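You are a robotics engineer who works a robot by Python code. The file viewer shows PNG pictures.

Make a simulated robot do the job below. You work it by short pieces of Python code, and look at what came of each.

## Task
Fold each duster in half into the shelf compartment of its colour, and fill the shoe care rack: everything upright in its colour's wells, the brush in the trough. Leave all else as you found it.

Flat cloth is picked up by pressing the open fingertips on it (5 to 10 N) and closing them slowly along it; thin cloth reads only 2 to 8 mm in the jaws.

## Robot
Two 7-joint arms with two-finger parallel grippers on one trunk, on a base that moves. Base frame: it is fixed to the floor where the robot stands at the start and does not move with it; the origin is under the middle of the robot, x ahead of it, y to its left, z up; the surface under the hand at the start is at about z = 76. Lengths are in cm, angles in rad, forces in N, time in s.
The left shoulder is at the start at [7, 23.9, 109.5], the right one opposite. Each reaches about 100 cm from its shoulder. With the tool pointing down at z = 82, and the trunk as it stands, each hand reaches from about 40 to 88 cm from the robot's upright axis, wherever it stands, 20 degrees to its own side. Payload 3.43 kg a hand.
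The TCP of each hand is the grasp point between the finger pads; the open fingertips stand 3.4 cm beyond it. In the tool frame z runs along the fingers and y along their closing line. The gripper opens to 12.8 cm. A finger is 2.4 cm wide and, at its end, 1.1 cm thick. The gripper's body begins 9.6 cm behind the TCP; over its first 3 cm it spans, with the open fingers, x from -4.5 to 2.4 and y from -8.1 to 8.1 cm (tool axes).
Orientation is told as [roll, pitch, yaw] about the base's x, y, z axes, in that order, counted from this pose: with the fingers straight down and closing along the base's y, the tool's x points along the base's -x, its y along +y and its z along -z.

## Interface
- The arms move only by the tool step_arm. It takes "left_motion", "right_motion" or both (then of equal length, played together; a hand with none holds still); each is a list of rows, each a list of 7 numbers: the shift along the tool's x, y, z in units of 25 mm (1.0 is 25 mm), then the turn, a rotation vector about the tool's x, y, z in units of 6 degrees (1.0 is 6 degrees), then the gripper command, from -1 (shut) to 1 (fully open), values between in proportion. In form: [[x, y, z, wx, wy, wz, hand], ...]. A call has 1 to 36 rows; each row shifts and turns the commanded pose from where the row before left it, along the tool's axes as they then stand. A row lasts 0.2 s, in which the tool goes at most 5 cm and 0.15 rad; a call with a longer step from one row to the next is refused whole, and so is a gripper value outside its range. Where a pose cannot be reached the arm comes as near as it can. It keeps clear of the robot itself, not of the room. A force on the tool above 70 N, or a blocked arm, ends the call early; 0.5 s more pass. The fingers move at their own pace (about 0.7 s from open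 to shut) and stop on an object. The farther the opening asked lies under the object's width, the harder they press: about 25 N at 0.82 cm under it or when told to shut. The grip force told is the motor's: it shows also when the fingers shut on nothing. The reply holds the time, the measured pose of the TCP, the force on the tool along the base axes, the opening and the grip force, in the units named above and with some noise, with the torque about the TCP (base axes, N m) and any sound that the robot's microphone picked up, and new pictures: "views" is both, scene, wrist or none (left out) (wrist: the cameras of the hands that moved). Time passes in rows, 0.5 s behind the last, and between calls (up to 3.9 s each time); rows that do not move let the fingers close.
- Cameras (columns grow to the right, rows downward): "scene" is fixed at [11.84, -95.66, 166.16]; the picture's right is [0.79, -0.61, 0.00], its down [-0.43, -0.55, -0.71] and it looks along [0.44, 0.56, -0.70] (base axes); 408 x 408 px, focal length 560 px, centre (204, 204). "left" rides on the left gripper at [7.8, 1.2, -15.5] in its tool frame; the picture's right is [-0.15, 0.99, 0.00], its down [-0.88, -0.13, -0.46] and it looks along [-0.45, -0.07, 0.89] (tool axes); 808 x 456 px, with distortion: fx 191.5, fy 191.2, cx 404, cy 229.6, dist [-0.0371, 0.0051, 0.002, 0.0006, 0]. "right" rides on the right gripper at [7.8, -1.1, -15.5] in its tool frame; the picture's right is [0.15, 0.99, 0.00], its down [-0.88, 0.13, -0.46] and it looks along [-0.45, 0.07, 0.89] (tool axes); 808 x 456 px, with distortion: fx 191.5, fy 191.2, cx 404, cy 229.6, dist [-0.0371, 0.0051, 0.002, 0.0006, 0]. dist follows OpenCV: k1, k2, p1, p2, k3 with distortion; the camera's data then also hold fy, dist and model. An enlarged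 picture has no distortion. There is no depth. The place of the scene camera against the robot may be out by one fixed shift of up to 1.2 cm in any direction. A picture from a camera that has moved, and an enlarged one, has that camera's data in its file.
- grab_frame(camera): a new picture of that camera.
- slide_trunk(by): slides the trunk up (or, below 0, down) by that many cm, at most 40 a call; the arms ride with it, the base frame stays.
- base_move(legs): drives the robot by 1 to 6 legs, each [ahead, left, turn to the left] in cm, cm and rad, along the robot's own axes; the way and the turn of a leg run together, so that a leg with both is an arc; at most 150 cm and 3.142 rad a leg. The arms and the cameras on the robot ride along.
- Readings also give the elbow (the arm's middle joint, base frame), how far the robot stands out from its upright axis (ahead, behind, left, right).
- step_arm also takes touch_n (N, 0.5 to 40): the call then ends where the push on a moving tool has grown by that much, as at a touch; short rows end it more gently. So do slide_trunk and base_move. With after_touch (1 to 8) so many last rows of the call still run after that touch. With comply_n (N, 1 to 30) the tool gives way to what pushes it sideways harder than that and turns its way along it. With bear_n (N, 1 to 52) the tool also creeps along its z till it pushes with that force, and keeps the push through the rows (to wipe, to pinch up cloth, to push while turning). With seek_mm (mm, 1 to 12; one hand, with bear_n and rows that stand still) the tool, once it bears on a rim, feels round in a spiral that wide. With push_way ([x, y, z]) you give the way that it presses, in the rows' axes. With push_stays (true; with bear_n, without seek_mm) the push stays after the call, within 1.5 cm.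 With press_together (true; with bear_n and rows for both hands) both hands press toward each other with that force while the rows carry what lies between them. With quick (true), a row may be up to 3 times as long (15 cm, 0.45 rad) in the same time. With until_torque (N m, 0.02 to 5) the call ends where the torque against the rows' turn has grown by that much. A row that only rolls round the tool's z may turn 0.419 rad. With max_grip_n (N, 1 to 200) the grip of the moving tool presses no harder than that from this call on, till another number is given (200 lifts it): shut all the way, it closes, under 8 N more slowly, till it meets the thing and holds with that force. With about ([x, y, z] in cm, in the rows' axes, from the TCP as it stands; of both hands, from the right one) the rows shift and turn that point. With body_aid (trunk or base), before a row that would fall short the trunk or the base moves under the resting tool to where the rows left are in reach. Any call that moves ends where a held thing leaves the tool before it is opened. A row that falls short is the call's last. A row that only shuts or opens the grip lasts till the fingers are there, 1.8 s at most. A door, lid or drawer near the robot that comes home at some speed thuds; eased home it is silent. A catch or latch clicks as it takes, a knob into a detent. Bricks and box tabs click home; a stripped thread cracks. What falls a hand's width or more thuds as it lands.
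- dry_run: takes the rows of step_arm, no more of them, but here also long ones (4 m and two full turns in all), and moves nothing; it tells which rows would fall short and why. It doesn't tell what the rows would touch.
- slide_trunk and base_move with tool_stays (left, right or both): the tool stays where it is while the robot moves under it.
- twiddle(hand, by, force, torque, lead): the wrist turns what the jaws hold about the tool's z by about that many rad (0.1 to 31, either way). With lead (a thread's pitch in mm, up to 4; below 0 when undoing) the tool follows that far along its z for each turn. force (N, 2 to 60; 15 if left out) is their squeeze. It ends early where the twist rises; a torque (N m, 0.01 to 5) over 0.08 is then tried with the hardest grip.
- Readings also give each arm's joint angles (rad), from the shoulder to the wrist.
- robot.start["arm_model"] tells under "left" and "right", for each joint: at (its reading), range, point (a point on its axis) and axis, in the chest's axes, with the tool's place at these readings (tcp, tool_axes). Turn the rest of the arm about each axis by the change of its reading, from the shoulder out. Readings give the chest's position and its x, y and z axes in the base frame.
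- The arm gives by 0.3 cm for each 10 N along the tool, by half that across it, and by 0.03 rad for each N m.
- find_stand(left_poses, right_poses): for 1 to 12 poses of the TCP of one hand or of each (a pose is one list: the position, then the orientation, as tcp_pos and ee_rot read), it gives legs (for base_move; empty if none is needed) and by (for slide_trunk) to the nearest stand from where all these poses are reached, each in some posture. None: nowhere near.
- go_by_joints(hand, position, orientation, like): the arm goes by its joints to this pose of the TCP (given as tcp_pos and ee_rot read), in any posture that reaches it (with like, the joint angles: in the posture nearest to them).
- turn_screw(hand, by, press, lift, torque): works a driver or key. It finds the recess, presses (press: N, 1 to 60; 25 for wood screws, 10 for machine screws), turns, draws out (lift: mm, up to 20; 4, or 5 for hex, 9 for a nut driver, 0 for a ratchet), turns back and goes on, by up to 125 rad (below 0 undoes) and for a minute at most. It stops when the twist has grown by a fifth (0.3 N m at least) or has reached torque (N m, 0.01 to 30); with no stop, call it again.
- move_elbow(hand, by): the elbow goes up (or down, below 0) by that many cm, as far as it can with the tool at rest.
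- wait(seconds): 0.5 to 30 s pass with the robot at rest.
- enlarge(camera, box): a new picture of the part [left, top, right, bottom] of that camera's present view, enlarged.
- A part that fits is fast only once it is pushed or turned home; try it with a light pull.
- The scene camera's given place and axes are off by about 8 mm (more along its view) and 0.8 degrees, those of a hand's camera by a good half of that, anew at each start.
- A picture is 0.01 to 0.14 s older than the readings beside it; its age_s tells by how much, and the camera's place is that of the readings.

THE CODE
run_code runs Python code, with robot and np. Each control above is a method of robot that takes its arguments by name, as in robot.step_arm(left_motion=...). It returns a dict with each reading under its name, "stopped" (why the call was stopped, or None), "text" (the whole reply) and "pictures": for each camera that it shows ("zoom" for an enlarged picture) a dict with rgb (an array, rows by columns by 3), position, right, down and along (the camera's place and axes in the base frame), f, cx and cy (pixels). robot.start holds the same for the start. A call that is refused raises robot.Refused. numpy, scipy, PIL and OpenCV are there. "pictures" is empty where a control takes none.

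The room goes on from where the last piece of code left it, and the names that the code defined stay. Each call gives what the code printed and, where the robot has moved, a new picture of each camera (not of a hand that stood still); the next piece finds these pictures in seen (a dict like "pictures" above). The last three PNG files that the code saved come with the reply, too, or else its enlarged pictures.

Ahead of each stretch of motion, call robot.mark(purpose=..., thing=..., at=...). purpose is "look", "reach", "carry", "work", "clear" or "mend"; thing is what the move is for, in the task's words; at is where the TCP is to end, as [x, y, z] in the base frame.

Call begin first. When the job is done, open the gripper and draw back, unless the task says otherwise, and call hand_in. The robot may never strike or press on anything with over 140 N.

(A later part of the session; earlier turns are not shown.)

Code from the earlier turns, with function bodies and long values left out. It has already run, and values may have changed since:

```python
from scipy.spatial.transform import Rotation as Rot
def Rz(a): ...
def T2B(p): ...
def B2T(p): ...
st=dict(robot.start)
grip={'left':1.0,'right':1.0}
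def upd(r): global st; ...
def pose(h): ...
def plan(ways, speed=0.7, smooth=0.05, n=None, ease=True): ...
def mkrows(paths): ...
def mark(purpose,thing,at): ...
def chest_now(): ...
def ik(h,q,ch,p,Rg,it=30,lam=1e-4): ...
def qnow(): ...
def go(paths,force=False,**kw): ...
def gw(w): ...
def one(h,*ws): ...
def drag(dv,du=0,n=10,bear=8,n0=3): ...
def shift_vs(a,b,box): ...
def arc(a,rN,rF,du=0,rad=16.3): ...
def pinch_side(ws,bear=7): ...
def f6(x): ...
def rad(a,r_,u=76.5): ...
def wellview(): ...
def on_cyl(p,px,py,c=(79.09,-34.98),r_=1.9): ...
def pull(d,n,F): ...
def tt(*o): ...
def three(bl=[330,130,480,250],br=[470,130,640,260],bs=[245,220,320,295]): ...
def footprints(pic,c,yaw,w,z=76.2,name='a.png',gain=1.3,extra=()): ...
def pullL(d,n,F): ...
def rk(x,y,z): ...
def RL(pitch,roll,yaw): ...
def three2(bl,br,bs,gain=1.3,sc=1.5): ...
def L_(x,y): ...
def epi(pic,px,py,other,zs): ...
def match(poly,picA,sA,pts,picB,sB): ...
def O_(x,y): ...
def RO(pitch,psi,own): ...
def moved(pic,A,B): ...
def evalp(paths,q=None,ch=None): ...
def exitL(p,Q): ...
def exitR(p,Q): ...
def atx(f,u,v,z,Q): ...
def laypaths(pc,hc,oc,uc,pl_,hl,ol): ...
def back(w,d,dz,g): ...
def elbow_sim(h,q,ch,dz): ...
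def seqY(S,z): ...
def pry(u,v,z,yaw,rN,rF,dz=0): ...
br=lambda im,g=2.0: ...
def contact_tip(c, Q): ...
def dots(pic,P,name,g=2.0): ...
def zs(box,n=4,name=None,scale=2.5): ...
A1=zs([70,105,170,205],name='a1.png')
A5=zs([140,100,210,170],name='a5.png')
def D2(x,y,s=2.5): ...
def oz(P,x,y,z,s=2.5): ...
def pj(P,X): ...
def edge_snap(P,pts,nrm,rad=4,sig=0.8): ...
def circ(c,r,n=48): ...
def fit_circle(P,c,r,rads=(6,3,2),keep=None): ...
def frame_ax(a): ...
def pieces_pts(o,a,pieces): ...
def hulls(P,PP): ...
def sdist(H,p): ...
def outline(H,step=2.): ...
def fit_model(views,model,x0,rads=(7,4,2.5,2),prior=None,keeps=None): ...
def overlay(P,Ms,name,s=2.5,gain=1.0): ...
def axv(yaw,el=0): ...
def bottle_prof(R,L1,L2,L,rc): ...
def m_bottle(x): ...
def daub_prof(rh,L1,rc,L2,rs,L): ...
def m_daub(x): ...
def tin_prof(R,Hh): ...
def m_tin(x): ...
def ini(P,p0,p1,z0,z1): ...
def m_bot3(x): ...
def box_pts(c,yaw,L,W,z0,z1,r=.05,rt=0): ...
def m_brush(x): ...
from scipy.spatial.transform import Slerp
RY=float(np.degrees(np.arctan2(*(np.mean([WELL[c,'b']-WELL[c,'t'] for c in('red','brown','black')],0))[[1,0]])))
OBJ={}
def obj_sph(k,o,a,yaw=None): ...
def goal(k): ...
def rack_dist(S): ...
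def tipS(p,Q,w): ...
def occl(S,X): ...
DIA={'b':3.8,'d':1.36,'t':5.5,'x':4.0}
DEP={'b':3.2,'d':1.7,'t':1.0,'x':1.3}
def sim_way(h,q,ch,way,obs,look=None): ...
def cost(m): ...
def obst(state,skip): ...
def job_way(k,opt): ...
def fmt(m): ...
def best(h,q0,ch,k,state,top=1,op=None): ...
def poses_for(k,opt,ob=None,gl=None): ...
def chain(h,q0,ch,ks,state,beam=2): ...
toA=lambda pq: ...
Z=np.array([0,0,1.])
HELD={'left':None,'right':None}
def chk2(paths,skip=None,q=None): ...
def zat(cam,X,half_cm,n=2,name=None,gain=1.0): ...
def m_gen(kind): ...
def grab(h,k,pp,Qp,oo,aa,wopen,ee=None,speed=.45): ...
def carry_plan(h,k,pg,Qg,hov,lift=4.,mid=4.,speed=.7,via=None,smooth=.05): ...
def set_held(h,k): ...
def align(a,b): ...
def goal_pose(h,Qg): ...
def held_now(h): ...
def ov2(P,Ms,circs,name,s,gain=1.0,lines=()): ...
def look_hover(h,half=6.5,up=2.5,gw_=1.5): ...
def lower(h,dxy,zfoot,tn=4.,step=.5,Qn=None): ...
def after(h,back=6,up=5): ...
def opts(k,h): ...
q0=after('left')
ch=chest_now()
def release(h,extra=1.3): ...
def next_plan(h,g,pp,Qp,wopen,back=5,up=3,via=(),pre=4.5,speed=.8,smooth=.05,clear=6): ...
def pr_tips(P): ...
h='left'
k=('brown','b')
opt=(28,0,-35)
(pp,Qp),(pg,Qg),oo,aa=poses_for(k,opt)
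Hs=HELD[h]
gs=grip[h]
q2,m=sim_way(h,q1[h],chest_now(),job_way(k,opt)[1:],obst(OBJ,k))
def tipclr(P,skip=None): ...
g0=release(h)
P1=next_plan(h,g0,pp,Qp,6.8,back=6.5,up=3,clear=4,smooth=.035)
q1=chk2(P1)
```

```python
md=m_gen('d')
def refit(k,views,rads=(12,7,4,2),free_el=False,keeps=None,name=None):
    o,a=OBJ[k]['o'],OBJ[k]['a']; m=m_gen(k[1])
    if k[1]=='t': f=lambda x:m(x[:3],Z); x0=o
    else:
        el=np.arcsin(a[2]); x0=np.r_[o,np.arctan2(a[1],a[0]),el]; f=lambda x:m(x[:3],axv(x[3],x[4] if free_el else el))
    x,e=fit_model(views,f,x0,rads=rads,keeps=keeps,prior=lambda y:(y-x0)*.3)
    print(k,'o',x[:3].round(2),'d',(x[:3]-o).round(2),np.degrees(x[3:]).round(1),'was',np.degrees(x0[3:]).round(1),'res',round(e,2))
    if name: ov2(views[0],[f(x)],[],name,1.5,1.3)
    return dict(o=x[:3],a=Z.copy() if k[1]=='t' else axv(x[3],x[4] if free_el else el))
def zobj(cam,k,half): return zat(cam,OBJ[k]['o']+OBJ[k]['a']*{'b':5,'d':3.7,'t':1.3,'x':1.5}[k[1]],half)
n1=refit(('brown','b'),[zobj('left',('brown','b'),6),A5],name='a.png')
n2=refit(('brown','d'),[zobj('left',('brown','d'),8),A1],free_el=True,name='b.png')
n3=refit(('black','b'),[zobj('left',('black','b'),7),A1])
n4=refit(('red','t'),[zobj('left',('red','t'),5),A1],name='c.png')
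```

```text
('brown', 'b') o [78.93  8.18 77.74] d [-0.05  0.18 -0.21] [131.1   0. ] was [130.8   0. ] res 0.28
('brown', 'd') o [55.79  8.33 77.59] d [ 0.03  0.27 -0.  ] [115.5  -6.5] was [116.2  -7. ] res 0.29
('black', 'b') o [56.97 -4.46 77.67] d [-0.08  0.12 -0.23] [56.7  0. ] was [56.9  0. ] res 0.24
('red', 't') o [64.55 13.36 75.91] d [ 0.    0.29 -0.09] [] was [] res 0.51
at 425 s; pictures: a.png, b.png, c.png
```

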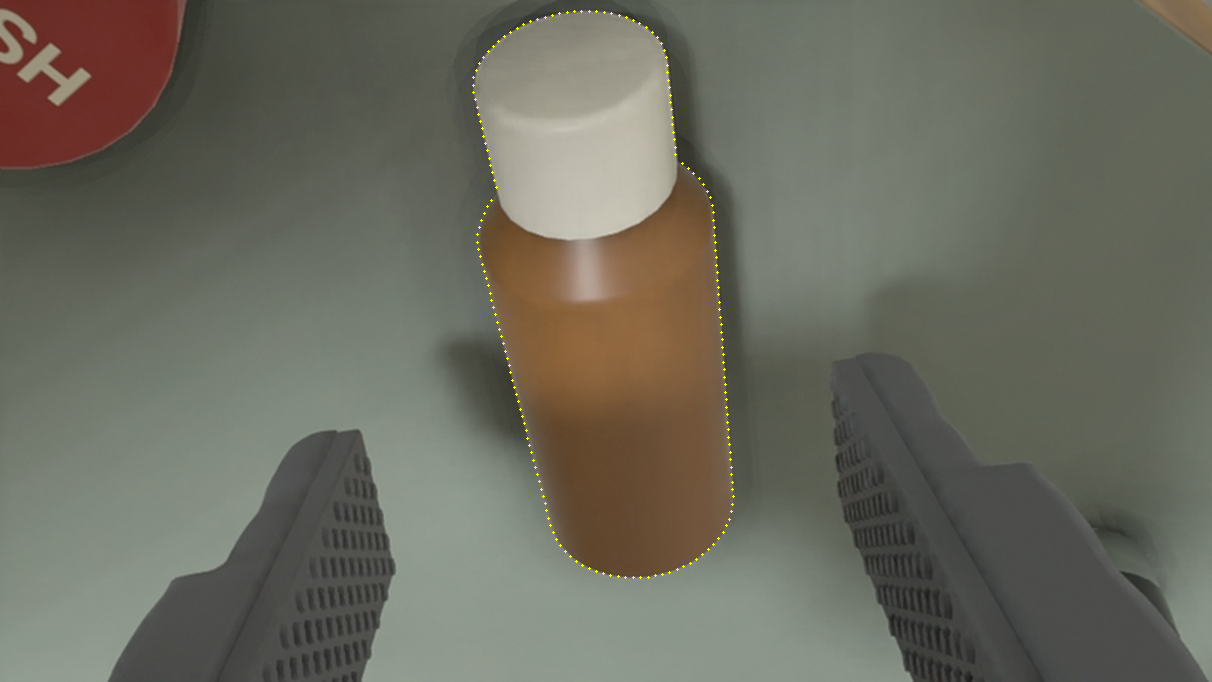

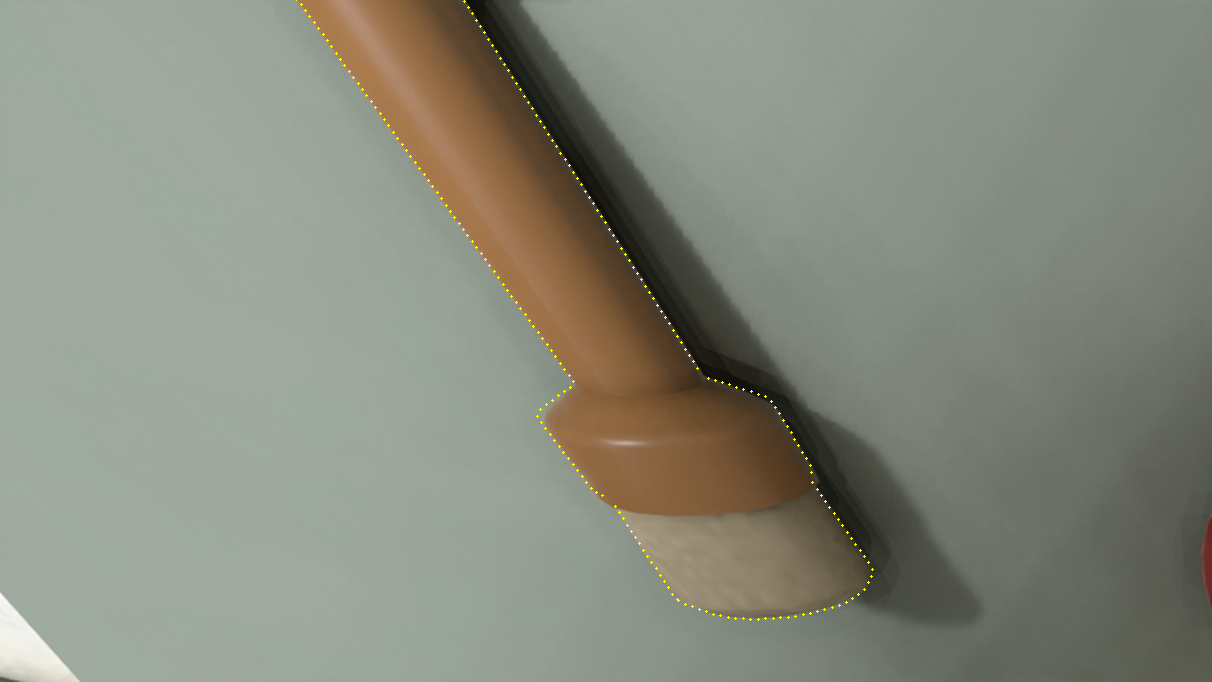

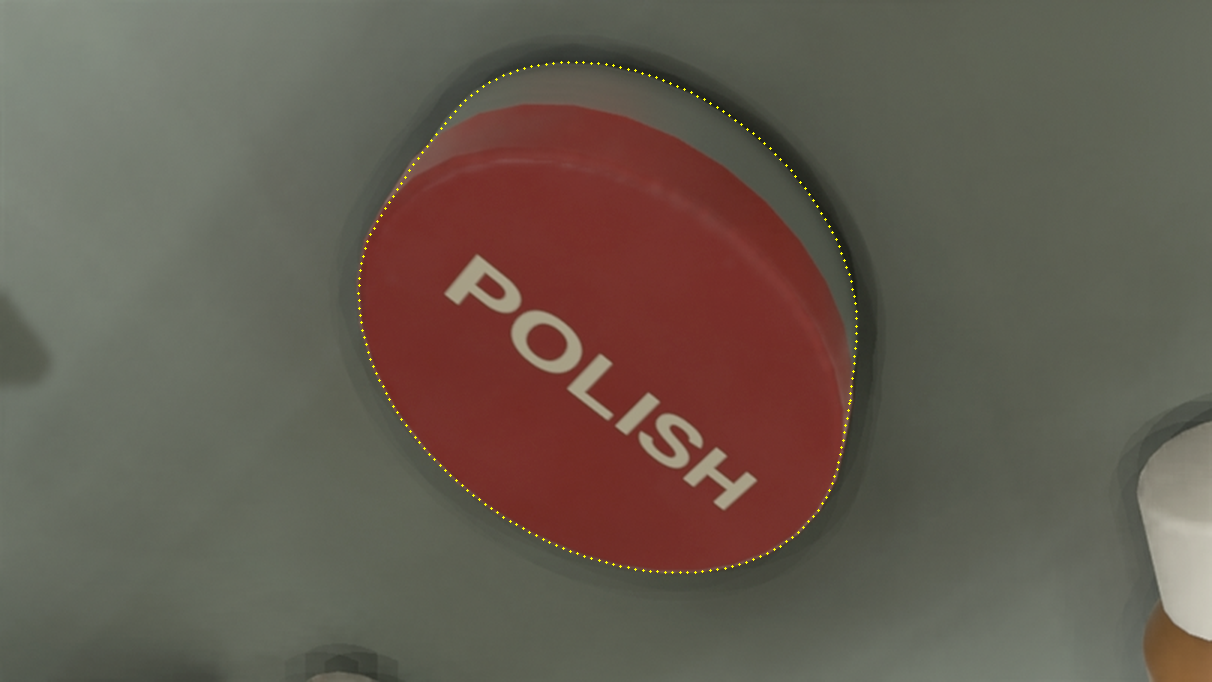

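```python
n1['o'][2]=77.9; n3['o'][2]=77.9; n4['o'][2]=76
OBJ['brown','b']=n1; OBJ['brown','d']=n2; OBJ['black','b']=n3; OBJ['red','t']=n4
(pp,Qp),(pg,Qg),oo,aa=poses_for(k,opt); pp=pp+.1*Z
mark('reach','brown bottle',pp); grab(h,k,pp,Qp,oo,aa,6.4); set_held(h,k); pg,Qg=goal_pose(h,Qg)
sl=Slerp([0,1],Rot.from_matrix([pose(h)[1],Qg]))
P1=carry_plan(h,k,pg,Qg,1.0,lift=4,mid=2.5,via=[(T2B([76,-3,92]),sl(.45).as_matrix(),-1)],smooth=.025,speed=.85); q1=chk2(P1,k); print(q1[h].round(2)); pr_tips(P1); print(robot.dry_run(**mkrows(P1))['text'])
```

```text
{'env': (11.1, 'body-table', 'left', 4), 'pair': (54.1, 'upper/body', 4), 'lim': 0.56, 'err': 0.0, 'q6': 0.45, 'dq': 0.04, 'body': 30.0} rows 5
{'left': {'hand': (3.9, 'finger', 4), 'tips': (0.6, 4)}}
rows 5 env (11.1, 'body-table', 'left', 4) pair (54.1, 'upper/body', 4) lim 0.56 err 0.0001 {'l': [46.0, 39.0, 121.0]}
t 426.8 stopped: None base [6.56, -18.54, -0.612] chest z 123.5
  left T [74.19 13.42 80.1 ] rpy [ -0.2 -28.1 -48.9] F [ 0.2  0.4 -0.1] w 6.51 gf 0.0 elb [ 46.  39. 122.] q [ 1.22  1.58 -1.89  1.88  1.37 -0.45 -0.06]
  tips {'l': [75.23, 12.2, 77.1]}
t 427.8 stopped: None base [6.56, -18.54, -0.612] chest z 123.5
  left T [74.15 13.41 80.11] rpy [ -0.2 -28.1 -48.8] F [ 1.1 -0.5  1.1] w 3.68 gf 24.7 elb [ 46.  39. 122.] q [ 1.22  1.58 -1.89  1.88  1.37 -0.44 -0.06]
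{'env': (12.4, 'body-table', 'left', 0), 'pair': (30.5, 'body/body', 24), 'lim': 0.21, 'err': 0.0, 'q6': 0.49, 'dq': 0.13, 'body': 24.0} rows 27
{'left': {'hand': (5.4, 'finger', 0), 'tips': (1.9, 0), 'hl': [1.0, 3.2, 4.5, 5.2, 5.8, 6.4, 6.9, 7.5, 8.0, 8.5, 9.1, 9.5, 8.6, 7.5, 6.6, 5.9, 5.5, 5.1, 4.4, 3.8, 3.3, 3.0, 2.8, 2.7, 2.4, 1.0, 0.1]}}
[ 1.44  0.77 -2.11  2.01 -0.1  -1.04 -1.23]
[[75, 12, 78], [75, 12, 81], [75, 11, 82], [76, 9, 83], [76, 8, 83], [76, 6, 84], [77, 5, 85], [77, 3, 86], [77, 2, 87], [77, 0, 87], [78, -1, 88], [78, -3, 89], [78, -5, 89], [79, -7, 89], [79, -8, 89], [79, -10, 89], [80, -12, 90], [80, -14, 90], [80, -16, 90], [81, -18, 90], [81, -20, 90], [81, -22, 90], [82, -24, 90], [82, -26, 90], [82, -28, 89], [82, -29, 88], [82, -29, 87]]
every row is in reach
at 428 s; pictures: scene, left
```

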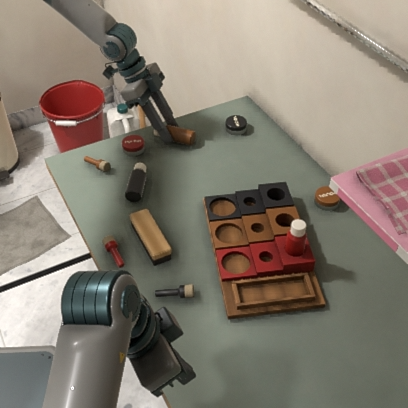

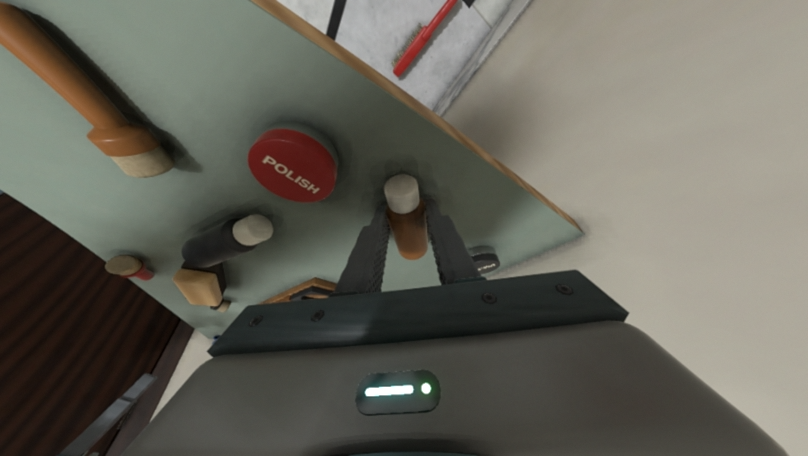

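```python
mark('carry','brown bottle',pg); go(P1); V=look_hover('left')
```

```text
rows 27 env (12.4, 'body-table', 'left', 0) pair (30.5, 'body/body', 24) lim 0.21 err 0.0002 {'l': [67.0, 13.0, 117.0]}
t 434.2 stopped: None base [6.56, -18.54, -0.612] chest z 123.58
  left T [ 79.77 -27.61  88.41] rpy [ -0.5  62.1 144.4] F [ 0.5 -0.1 -1.4] w 3.68 gf 24.7 elb [ 67.  12. 119.] q [ 1.48  0.75 -2.18  2.02 -0.13 -1.05 -1.18]
  tips {'l': [82.22, -29.34, 86.82]}
model foot [ 81.6  -28.87  81.34] axis [-0.004 -0.002  1.   ] well [ 81.61 -28.72  80.73   2.03]
at 434 s; pictures: scene, left, a.png, b.png
```

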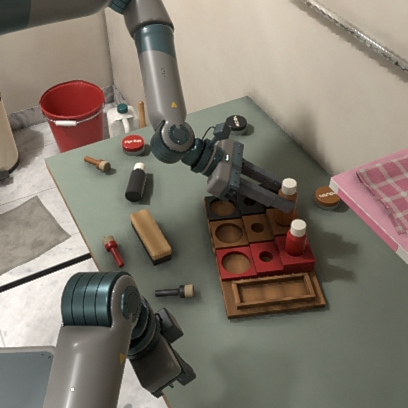

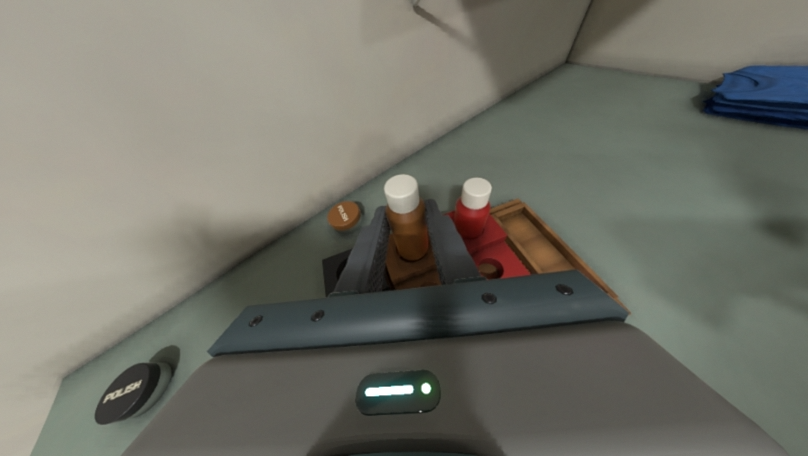

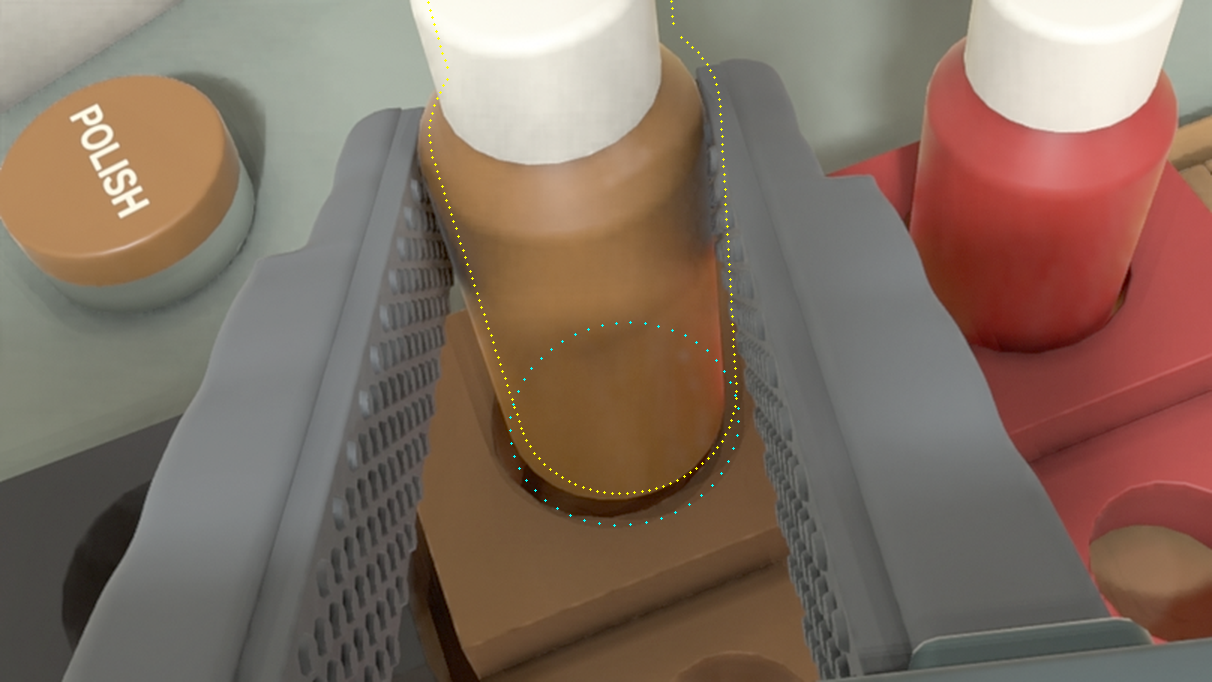

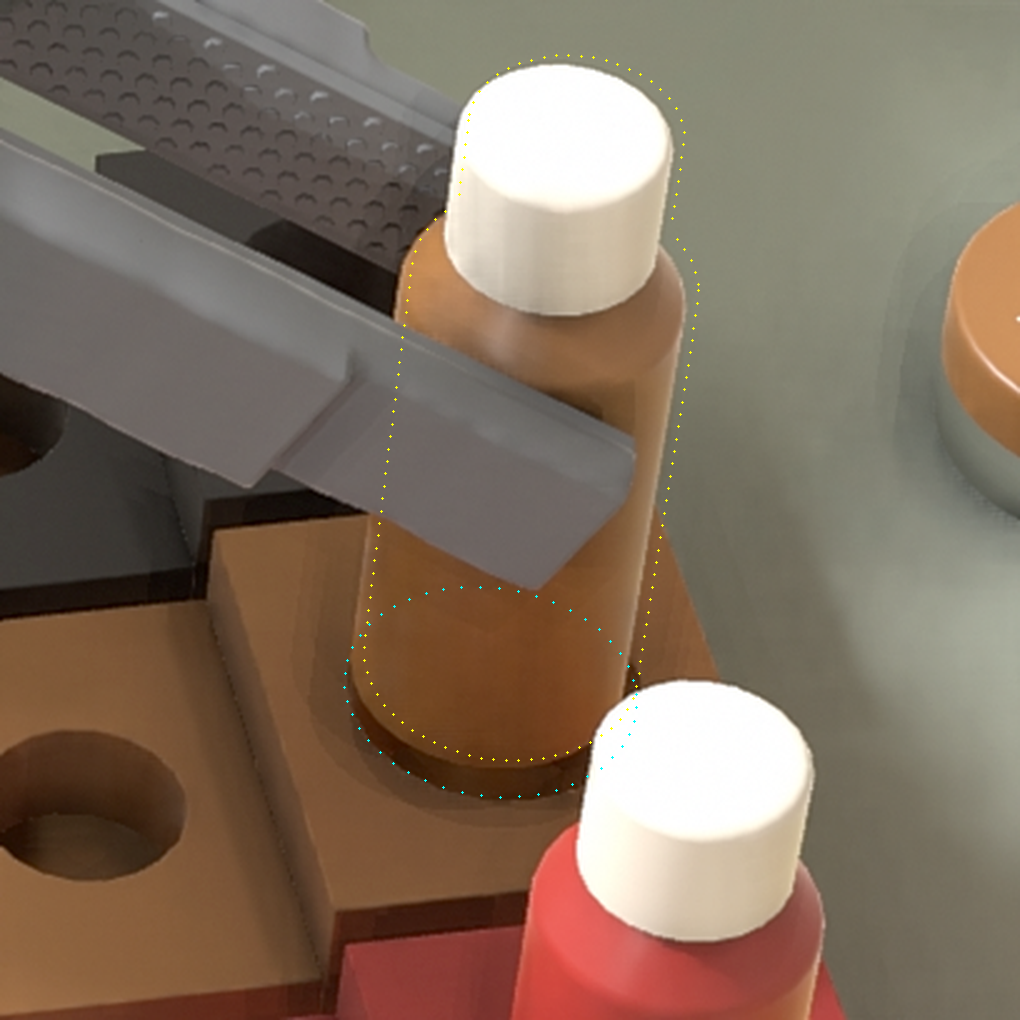

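```python
def fr(psi,fwd,right): return Rz(np.radians(psi))[:2,:2]@[fwd,-right]
def lower(h,dxy,zfoot,tn=4.,step=.5,Qn=None,first=.15):
    p,Q=pose(h); o,a=held_now(h); Qn=Q if Qn is None else Qn; H=HELD[h]
    zs_=np.linspace(o[2]-first,zfoot,int(np.ceil((o[2]-first-zfoot)/step))+1)
    P=[(T2B([o[0]+dxy[0],o[1]+dxy[1],z])-Qn@H['oo'],Qn,-1) for z in zs_]
    r=go({h:P},touch_n=tn); print('foot',held_now(h)[0].round(2),held_now(h)[1].round(3)); return r
r=lower('left',fr(-35,.14,-.15),77.3)
```

```text
rows 9 env (8.9, 'body-table', 'left', 8) pair (30.8, 'body/body', 0) lim 0.39 err 0.0001 {'l': [67.0, 11.0, 116.0]}
t 436.9 stopped: stopped in row 9 (left hand): the force on the tool changed by as much as was asked; the commanded pose now lies on the row's line, as far along as the tool got base [6.56, -18.54, -0.612] chest z 123.58
  left T [ 79.84 -27.37  84.8 ] rpy [ -0.4  62.2 144.4] F [ 0.6 -0.3 -0.5] w 3.68 gf 25.2 elb [ 67.  12. 116.] q [ 1.4   0.74 -2.17  1.95 -0.2  -1.03 -1.14]
  tips {'l': [82.29, -29.11, 83.21]}
foot [ 81.68 -28.65  77.73] [-0.005 -0.     1.   ]
at 437 s; pictures: scene, left
```

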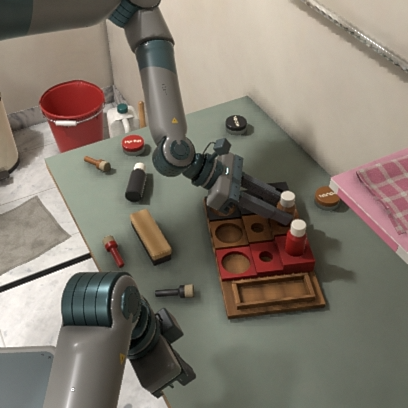

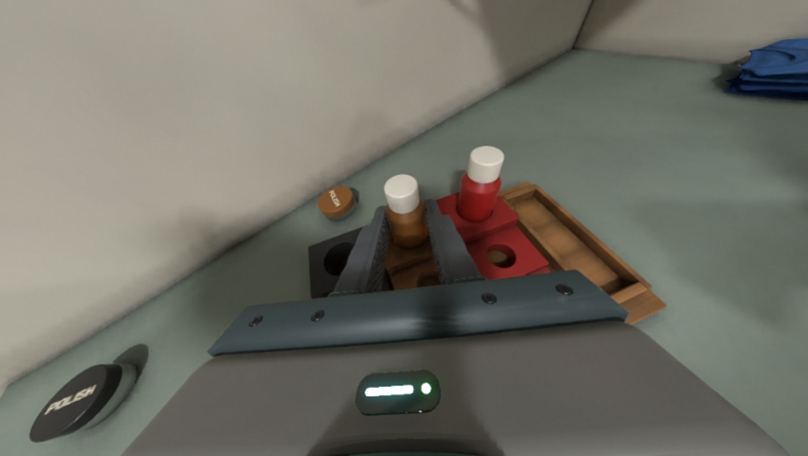

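```python
FL=77.5; OBJ['brown','b']=goal(('brown','b')); OBJ['red','b']=goal(('red','b'))
q0=after('left'); ch=chest_now()
for k in [('black','b')]:
    for r in best('left',q0,ch,k,OBJ,7): print(k,r[0],r[1],fmt(r[3]),r[2].round(1))
b1,_=chain('left',q0,ch,[('black','b'),('brown','d'),('red','t'),('black','t'),('brown','t')],OBJ,beam=3)
```

```text
('black', 'b') 6.12 (25.0, 0.0, -20.0) lim 0.16 q4 1.96 q6 0.78 env (8.6, 'body-table') it 3.98 body 23.50 trav 4.48 occ 6.91 [ 1.6  0.8 -2.3  2.2 -0.1 -1.4 -1. ]
('black', 'b') 6.13 (35.0, 0.0, -40.0) lim 0.19 q4 1.89 q6 0.69 env (9.8, 'cam-table') it 3.74 body 24.70 trav 4.79 occ 8.99 [ 1.6  1.1 -2.2  2.2  0.1 -0.8 -1.5]
('black', 'b') 6.13 (35.0, 0.0, -20.0) lim 0.19 q4 1.89 q6 0.75 env (9.8, 'cam-table') it 3.72 body 23.70 trav 4.79 occ 5.82 [ 1.7  0.8 -2.3  2.2  0.2 -1.3 -1.1]
('black', 'b') 6.16 (25.0, 0.0, -40.0) lim 0.16 q4 1.90 q6 0.76 env (8.6, 'body-table') it 4.10 body 24.10 trav 4.52 occ 9.86 [ 1.5  1.1 -2.1  2.2 -0.3 -0.8 -1.3]
('black', 'b') 6.23 (45.0, 0.0, -40.0) lim 0.21 q4 1.76 q6 0.65 env (6.5, 'cam-table') it 3.24 body 25.20 trav 5.15 occ 8.10 [ 1.8  1.  -2.3  2.1  0.5 -0.7 -1.7]
('black', 'b') 6.51 (45.0, 0.0, -20.0) lim 0.19 q4 1.76 q6 0.75 env (6.5, 'cam-table') it 3.24 body 23.50 trav 5.21 occ 4.89 [ 1.9  0.8 -2.4  2.2  0.5 -1.1 -1.2]
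('black', 'b') 6.54 (45.0, 0.0, -60.0) lim 0.21 q4 1.76 q6 0.29 env (6.5, 'cam-table') it 3.24 body 25.20 trav 5.07 occ 10.63 [ 1.9  1.1 -2.3  2.   1.  -0.3 -2.5]
   ('black', 'b') (35.0, 0.0, -40.0) lim 0.19 q4 1.89 q6 0.69 env (9.8, 'cam-table') it 3.74 body 24.70 trav 4.79 occ 8.99 q [ 1.6  1.1 -2.2  2.2  0.1 -0.8 -1.5]
   ('brown', 'd') (35.0, 0.0, -80.0) lim 0.03 q4 1.76 q6 0.09 env (8.9, 'body-table') it 4.34 body 25.40 trav 6.80 occ 13.72 q [ 1.2  1.2 -1.7  1.9  2.2 -0.2  2.2]
   ('red', 't') (8.0, 0.0, 0.0, -20.3) lim 0.20 q4 1.79 q6 0.49 env (12.6, 'body-shelf') it 5.44 body 20.60 trav 4.19 occ 1.74 q [ 1.4  0.5 -1.6  1.9  1.3 -1.5  1.5]
   ('black', 't') (8.0, 0.0, 0.0, -20.3) lim 0.49 q4 1.29 q6 1.11 env (3.8, 'wrist-rail') it 5.66 body 23.10 trav 3.01 occ 3.28 q [ 1.4  0.9 -1.6  2.   1.3 -1.4  1.2]
   ('brown', 't') (20.0, -30.0, 0.0, -20.3) lim 0.32 q4 1.08 q6 1.00 env (4.2, 'wrist-rail') it 1.90 body 21.20 trav 3.04 occ 2.94 q [ 1.4  0.8 -1.6  2.2  1.  -1.5  1.5]
  total 29.3
at 437 s; pictures: none, as the robot has not moved
```

```python
def wrap(a): return (a+180)%360-180
def mid_Q(k,opt,t):
    th,own,hh,dn=opt; a=OBJ[k]['a']; ya=np.degrees(np.arctan2(a[1],a[0]))+180; el=np.degrees(np.arcsin(a[2]))
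    return RO(th+(90-2*th-el)*t,ya+wrap(hh-ya)*t,own+dn*180*t)
_pf=poses_for
def job_way(k,opt):
    (pp,Qp),(pg,Qg),oo,aa=poses_for(k,opt[:3] if k[1] in'bd' else opt); w=DIA[k[1]]
    a=pp+5*Z; b=pg+(DEP[k[1]]+4)*Z
    Qm=mid_Q(k,opt,.5) if (k[1] in'bd' and len(opt)>3 and opt[3]) else Slerp([0,1],Rot.from_matrix([Qp,Qg]))(.5).as_matrix()
    return [(pp-2*Qp[:,2]+5*Z,Qp,w+3,0),(pp,Qp,w+3,0),((a+b)/2+3*Z,Qm,w,1),(b,Qg,w,1),(pg,Qg,w,1),(pg-6*Qg[:,2]+5*Z,Qg,w+1.5,0)]
def opts(k,h):
    if k[1] in'bd': return [(th,own,hh,dn) for th in(28,42) for own in(0,180) for hh in((-65,-42,-20) if h=='left' else(-20,5,35)) for dn in(0,1,-1)]
    if k[1]=='t': return [(th,ps,own,RY) for th in(8,20) for ps in(-30,0) for own in(0,180)]
    y=OBJ[k]['yaw']; return [(th,y+a,own,RY) for a in(0,-180) for own in(0,180) for th in(8,15)]
b1,_=chain('left',q0,ch,[('black','b'),('brown','d'),('red','t'),('black','t'),('brown','t')],OBJ,beam=3)
s_=dict(OBJ); s_['black','b']=goal(('black','b'))
for r in best('left',b1[1][0][3],ch,('brown','d'),s_,8): print(r[0],r[1],fmt(r[3]),r[2].round(1))
```

```text
('black', 'b') (28.0, 0.0, -42.0, 0.0) lim 0.17 q4 1.90 q6 0.69 env (9.3, 'body-table') it 4.15 body 24.30 trav 4.38 occ 9.88 q [ 1.5  1.1 -2.1  2.2 -0.2 -0.7 -1.4]
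   ('brown', 'd') (42.0, 180.0, -65.0, 1.0) lim 0.16 q4 1.95 q6 0.02 env (8.0, 'body-table') it 5.84 body 25.80 trav 7.21 occ 13.01 q [ 1.2  1.2 -1.7  2.2  0.6 -0.4  0.8]
   ('red', 't') (8.0, -30.0, 0.0, -20.3) lim 0.21 q4 1.79 q6 0.61 env (12.6, 'body-shelf') it 5.44 body 20.80 trav 3.65 occ 1.74 q [ 1.5  0.5 -1.7  1.9  1.3 -1.4  1.5]
   ('black', 't') (8.0, 0.0, 0.0, -20.3) lim 0.49 q4 1.29 q6 1.05 env (4.0, 'wrist-rail') it 5.66 body 23.20 trav 2.96 occ 3.28 q [ 1.6  0.9 -1.8  2.   1.3 -1.4  1.2]
   ('brown', 't') (20.0, -30.0, 0.0, -20.3) lim 0.32 q4 1.08 q6 0.93 env (4.6, 'finger-bwall') it 1.75 body 21.30 trav 3.00 occ 2.94 q [ 1.5  0.7 -1.8  2.2  1.1 -1.4  1.6]
  total 28.0
10.85 (42.0, 180.0, -65.0, 1.0) lim 0.16 q4 1.95 q6 0.02 env (8.0, 'body-table') it 5.84 body 25.80 trav 7.21 occ 13.01 [ 1.2  1.2 -1.7  2.2  0.6 -0.4  0.8]
11.23 (42.0, 180.0, -65.0, 0.0) lim 0.17 q4 1.95 q6 0.01 env (8.0, 'body-table') it 5.84 body 21.00 trav 7.69 occ 13.01 [ 0.3  0.9 -0.4  2.2  1.  -0.9  0.1]
12.92 (28.0, 180.0, -65.0, 1.0) lim 0.00 q4 1.89 q6 0.14 env (3.3, 'cam-table') it 4.59 body 24.20 trav 8.13 occ 13.17 [ 0.4  1.2 -0.9  2.1  0.5 -0.3  0.6]
13.17 (42.0, 0.0, -65.0, 0.0) lim 0.00 q4 1.95 q6 0.03 env (7.1, 'upper-table') it 5.84 body 17.60 trav 7.67 occ 13.01 [ 0.2  0.7 -0.1  2.2  1.  -1.2  3. ]
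13.44 (42.0, 180.0, -42.0, 1.0) lim 0.00 q4 2.10 q6 0.02 env (8.0, 'body-table') it 6.10 body 22.90 trav 7.88 occ 10.47 [ 1.4  1.  -1.9  2.4  0.1 -1.1  1.5]
13.97 (28.0, 180.0, -42.0, 1.0) lim 0.00 q4 2.05 q6 0.14 env (3.3, 'cam-table') it 1.87 body 20.80 trav 8.98 occ 11.35 [ 1.   1.1 -1.8  2.3 -0.4 -1.   1.7]
at 437 s; pictures: none, as the robot has not moved
```

```python
h='left'; k=('black','b'); opt=(28,0,-40)
(pp,Qp),(pg,Qg),oo,aa=poses_for(k,opt)
mark('clear','brown bottle',pose(h)[0]-6*pose(h)[1][:,2]+3*Z); g0=release(h)
P1=next_plan(h,g0,pp,Qp,6.8,back=6.5,up=2,clear=3,smooth=.035,speed=.85); q1=chk2(P1); print(tipclr(P1)); assert min(tipclr(P1)[2:])>1.5
mark('reach','black bottle',pp); go(P1)
n3=refit(k,[zobj('left',k,6),A1],name='a.png')
```

```text
released ('brown', 'b') 5.07 [-0.6  0.4 -0.4]
{'env': (10.2, 'body-table', 'left', 0), 'pair': (29.9, 'body/body', 2), 'lim': 0.17, 'err': 0.0, 'q6': 0.92, 'dq': 0.13, 'body': 24.0} rows 22
{'left': {'hand': (3.8, 'finger', 0), 'tips': (0.6, 0)}}
[0.6, 1.8, 3.9, 5.2, 6.3, 7.2, 7.3, 7.0, 6.7, 6.7, 7.3, 8.3, 8.7, 7.3, 6.2, 5.4, 4.7, 4.5, 4.8, 5.0, 4.1, 3.5]
rows 22 env (10.2, 'body-table', 'left', 0) pair (29.9, 'body/body', 2) lim 0.17 err 0.0000 {'l': [51.0, 36.0, 122.0]}
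t 443.1 stopped: None base [6.56, -18.54, -0.612] chest z 123.48
  left T [61.41  2.02 85.25] rpy [-1.000e-01 -2.800e+01 -1.231e+02] F [ 0.3  0.2 -0.6] w 6.79 gf 0.1 elb [ 51.  36. 122.] q [ 1.63  1.45 -2.16  2.05  1.85 -0.92 -1.34]
  tips {'l': [60.53, 0.69, 82.25]}
('black', 'b') o [57.16 -4.28 77.77] d [ 0.19  0.18 -0.13] [56.7  0. ] was [56.7  0. ] res 0.21
at 443 s; pictures: scene, left, a.png
```

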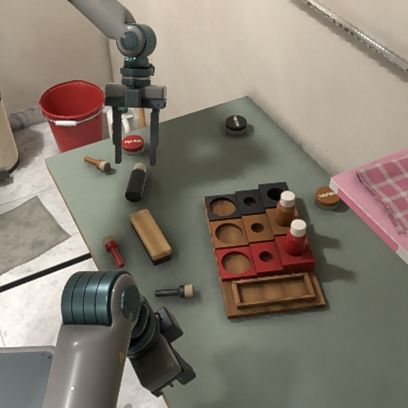

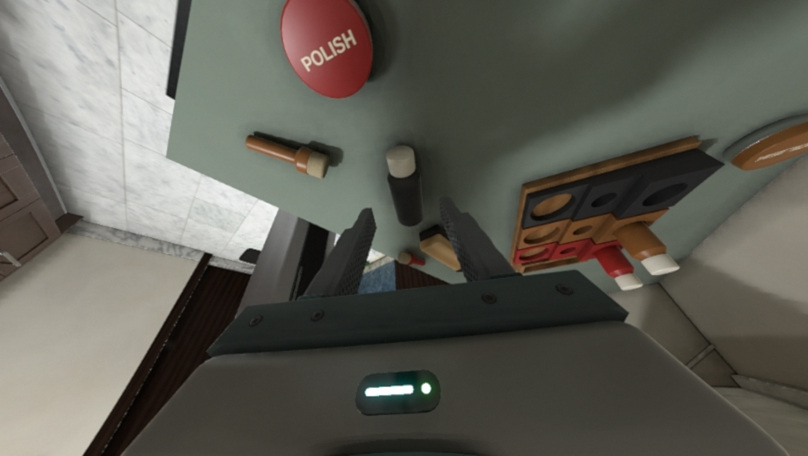

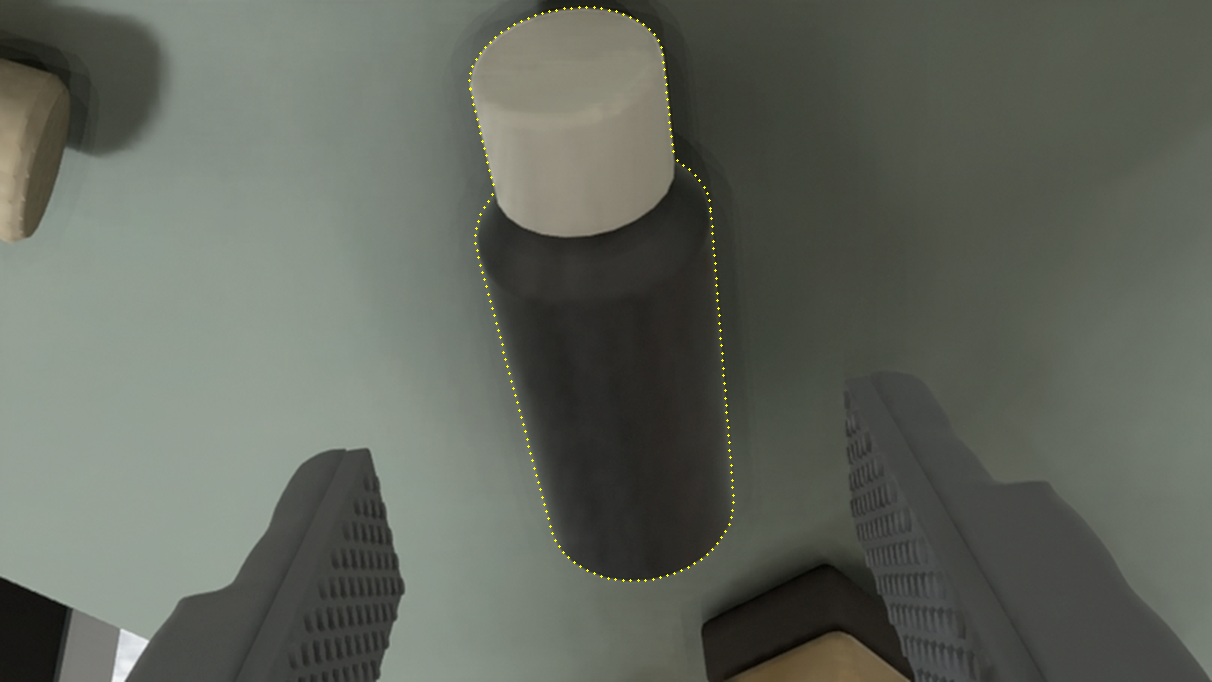

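```python
n3['o'][2]=77.95; OBJ[k]=n3
(pp,Qp),(pg,Qg),oo,aa=poses_for(k,opt); pp=pp+.05*Z
mark('reach','black bottle',pp); grab(h,k,pp,Qp,oo,aa,6.4); set_held(h,k); pg,Qg=goal_pose(h,Qg)
sl=Slerp([0,1],Rot.from_matrix([pose(h)[1],Qg]))
P1=carry_plan(h,k,pg,Qg,1.0,lift=4,mid=2.2,via=[(T2B([70,-7,90.5]),sl(.48).as_matrix(),-1)],smooth=.03,speed=.85); q1=chk2(P1,k); print(q1[h].round(2)); pr_tips(P1)
```

```text
{'env': (11.1, 'body-table', 'left', 4), 'pair': (52.7, 'upper/body', 4), 'lim': 0.35, 'err': 0.0, 'q6': 0.77, 'dq': 0.05, 'body': 29.0} rows 5
{'left': {'hand': (4.3, 'finger', 4), 'tips': (0.6, 4)}}
rows 5 env (11.1, 'body-table', 'left', 4) pair (52.7, 'upper/body', 4) lim 0.35 err 0.0002 {'l': [54.0, 35.0, 121.0]}
t 445.0 stopped: None base [6.56, -18.54, -0.612] chest z 123.47
  left T [61.14  1.77 79.94] rpy [-1.000e-01 -2.770e+01 -1.233e+02] F [ 1.  -0.4 -1.2] w 6.47 gf 0.1 elb [ 54.  34. 121.] q [ 1.5   1.38 -2.19  1.98  1.84 -0.78 -1.39]
  tips {'l': [60.27, 0.46, 76.93]}
t 445.6 stopped: None base [6.56, -18.54, -0.612] chest z 123.48
  left T [61.16  1.79 79.93] rpy [  -0.2  -27.9 -123. ] F [0.5 1.5 1.5] w 3.69 gf 25.2 elb [ 53.  35. 121.] q [ 1.5   1.38 -2.18  1.98  1.84 -0.78 -1.39]
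{'env': (12.2, 'body-table', 'left', 0), 'pair': (37.7, 'body/body', 16), 'lim': 0.23, 'err': 0.0, 'q6': 0.75, 'dq': 0.12, 'body': 26.0} rows 21
{'left': {'hand': (6.1, 'finger', 0), 'tips': (1.7, 0), 'hl': [1.0, 3.3, 4.2, 4.6, 5.0, 5.4, 5.7, 6.1, 6.6, 6.5, 5.6, 4.7, 4.4, 4.3, 3.9, 3.6, 3.0, 2.3, 2.2, 1.1, 0.3]}}
[ 1.41  0.99 -2.06  1.99 -0.19 -0.75 -1.32]
[[60, 0, 78], [61, 0, 80], [62, -1, 82], [63, -2, 82], [64, -2, 83], [65, -3, 84], [67, -4, 85], [68, -6, 85], [69, -7, 86], [71, -8, 87], [72, -9, 88], [74, -10, 88], [75, -12, 88], [77, -13, 88], [78, -15, 88], [80, -16, 89], [81, -18, 89], [83, -19, 89], [84, -21, 89], [85, -22, 88], [85, -22, 87]]
at 446 s; pictures: scene, left
```

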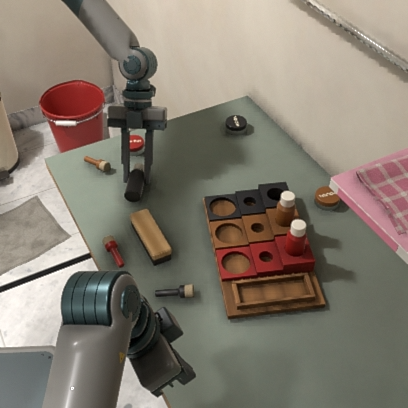

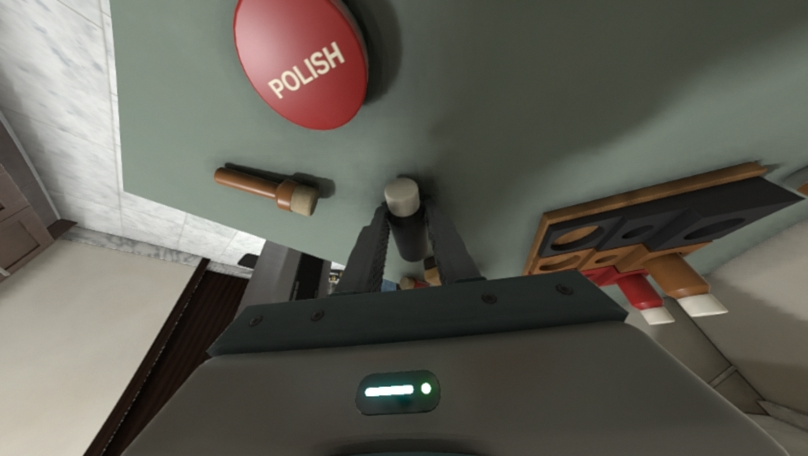

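```python
mark('carry','black bottle',pg); go(P1); V=look_hover('left',gw_=1.9)
```

```text
rows 21 env (12.2, 'body-table', 'left', 0) pair (37.7, 'body/body', 16) lim 0.23 err 0.0002 {'l': [63.0, 22.0, 118.0]}
t 450.8 stopped: None base [6.56, -18.54, -0.612] chest z 123.46
  left T [ 82.56 -19.99  89.17] rpy [  0.4  62.4 140.2] F [-0.   0.1 -0.1] w 3.68 gf 25.5 elb [ 63.  23. 117.] q [ 1.37  1.02 -2.01  2.   -0.19 -0.75 -1.35]
  tips {'l': [84.86, -21.93, 87.59]}
model foot [ 84.08 -21.31  81.91] axis [-0.002  0.006  1.   ] well [ 84.31 -21.21  80.75   2.03]
at 451 s; pictures: scene, left, a.png, b.png
```

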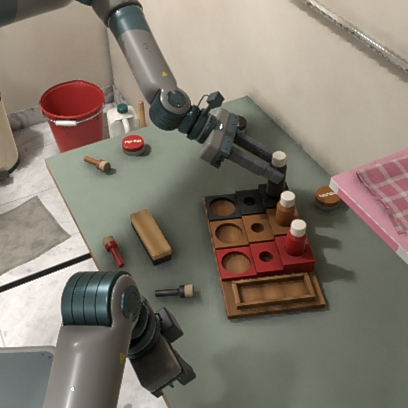

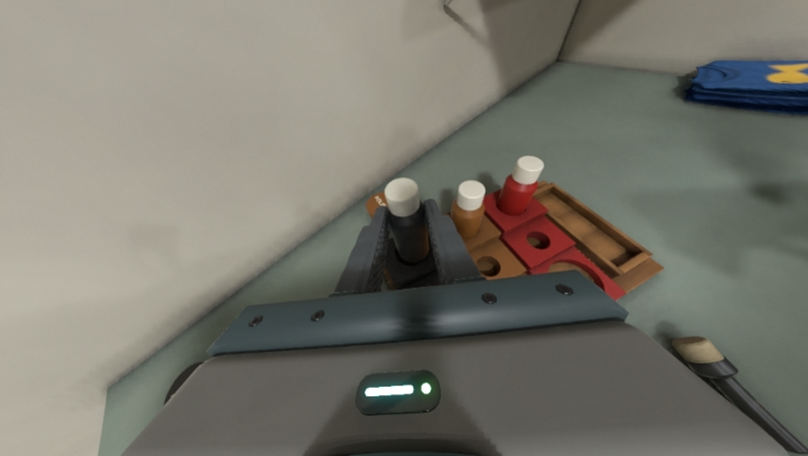

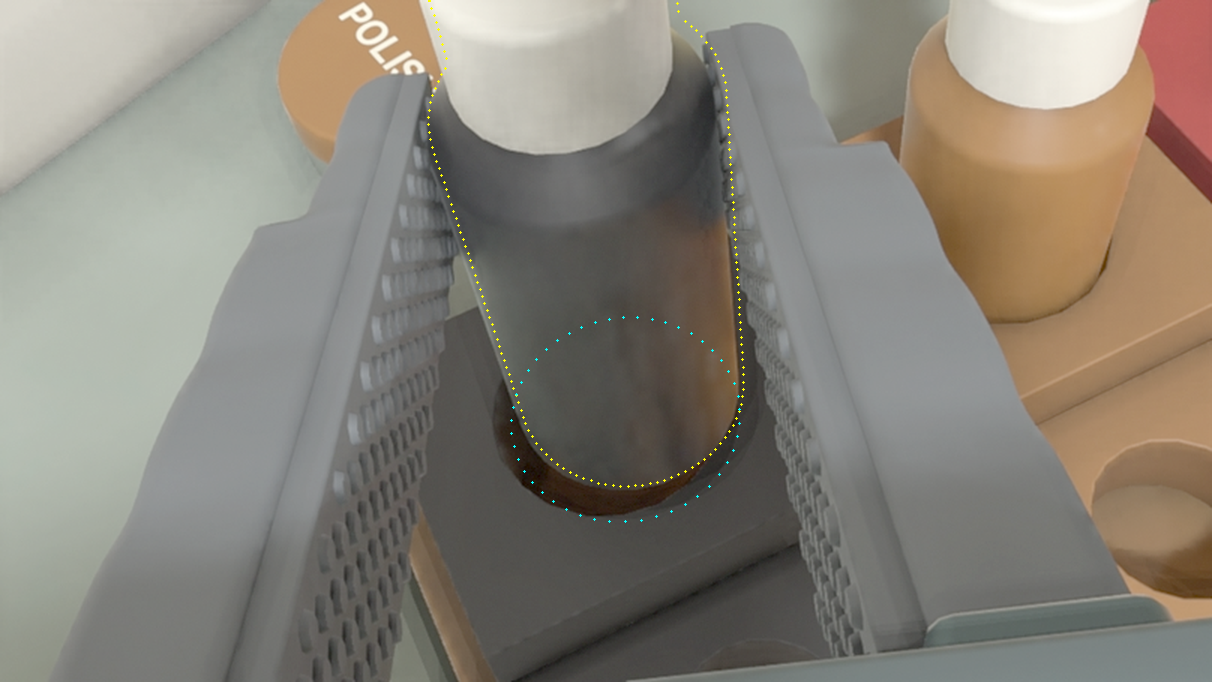

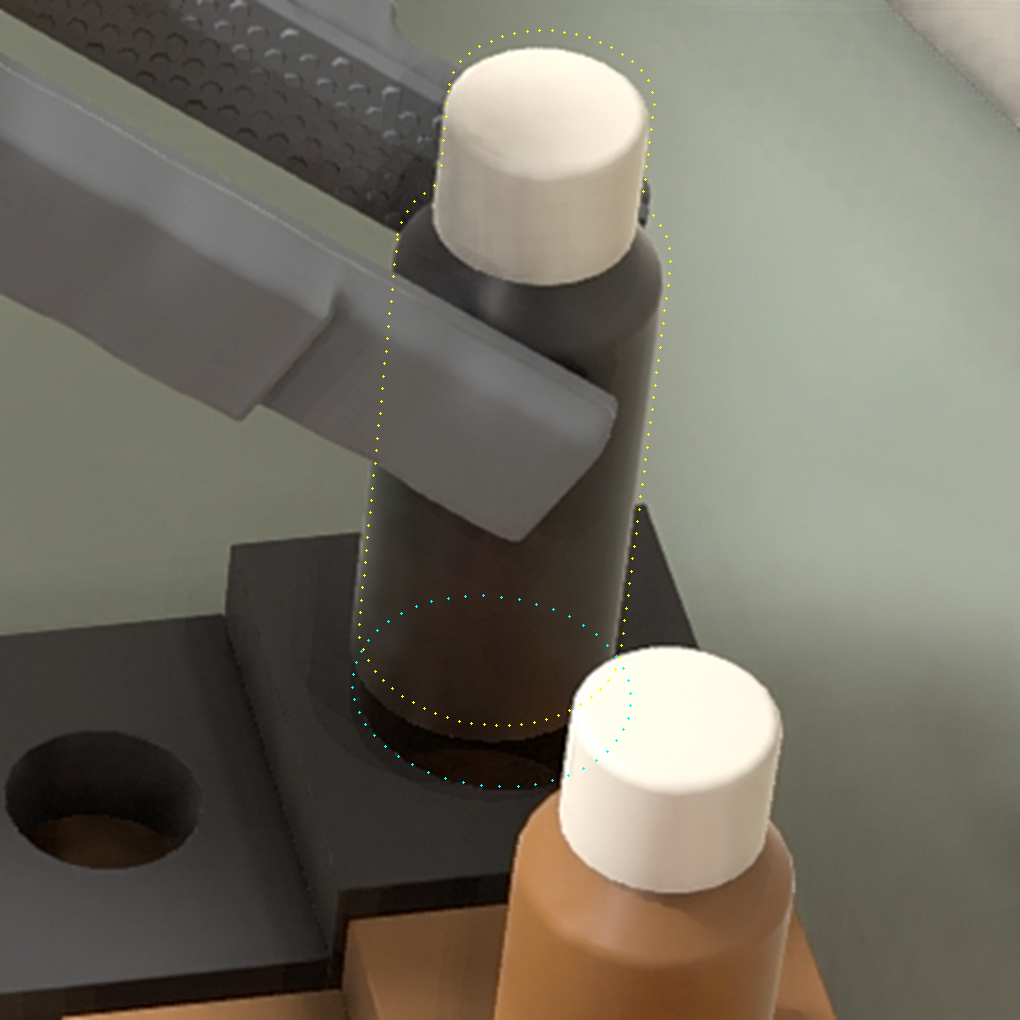

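```python
def lower(h,dxy,zfoot,tn=4.,step=.5,Qn=None,first=.15):
    p,Q=pose(h); o,a=held_now(h); Qn=Q if Qn is None else Qn; H=HELD[h]
    zs_=np.r_[o[2]-first,np.linspace(o[2]-first-.3,zfoot,int(np.ceil((o[2]-first-.3-zfoot)/step))+1)]
    P=[(T2B([o[0]+dxy[0],o[1]+dxy[1],z])-Qn@H['oo'],Qn,-1) for z in zs_]
    r=go({h:P},touch_n=tn); print('foot',held_now(h)[0].round(2),held_now(h)[1].round(3)); return r
r=lower('left',fr(-40,.23,-.45),77.45)
```

```text
rows 11 env (9.2, 'body-table', 'left', 10) pair (38.9, 'body/body', 0) lim 0.53 err 0.0001 {'l': [63.0, 22.0, 114.0]}
t 453.4 stopped: None base [6.56, -18.54, -0.612] chest z 123.47
  left T [ 83.05 -19.94  84.94] rpy [  0.3  62.4 140.2] F [-0.1  0.1  2.1] w 3.68 gf 24.6 elb [ 63.  22. 115.] q [ 1.27  0.98 -1.98  1.92 -0.3  -0.72 -1.28]
  tips {'l': [85.36, -21.89, 83.36]}
foot [ 84.58 -21.26  77.68] [-0.002  0.005  1.   ]
at 453 s; pictures: scene, left
```

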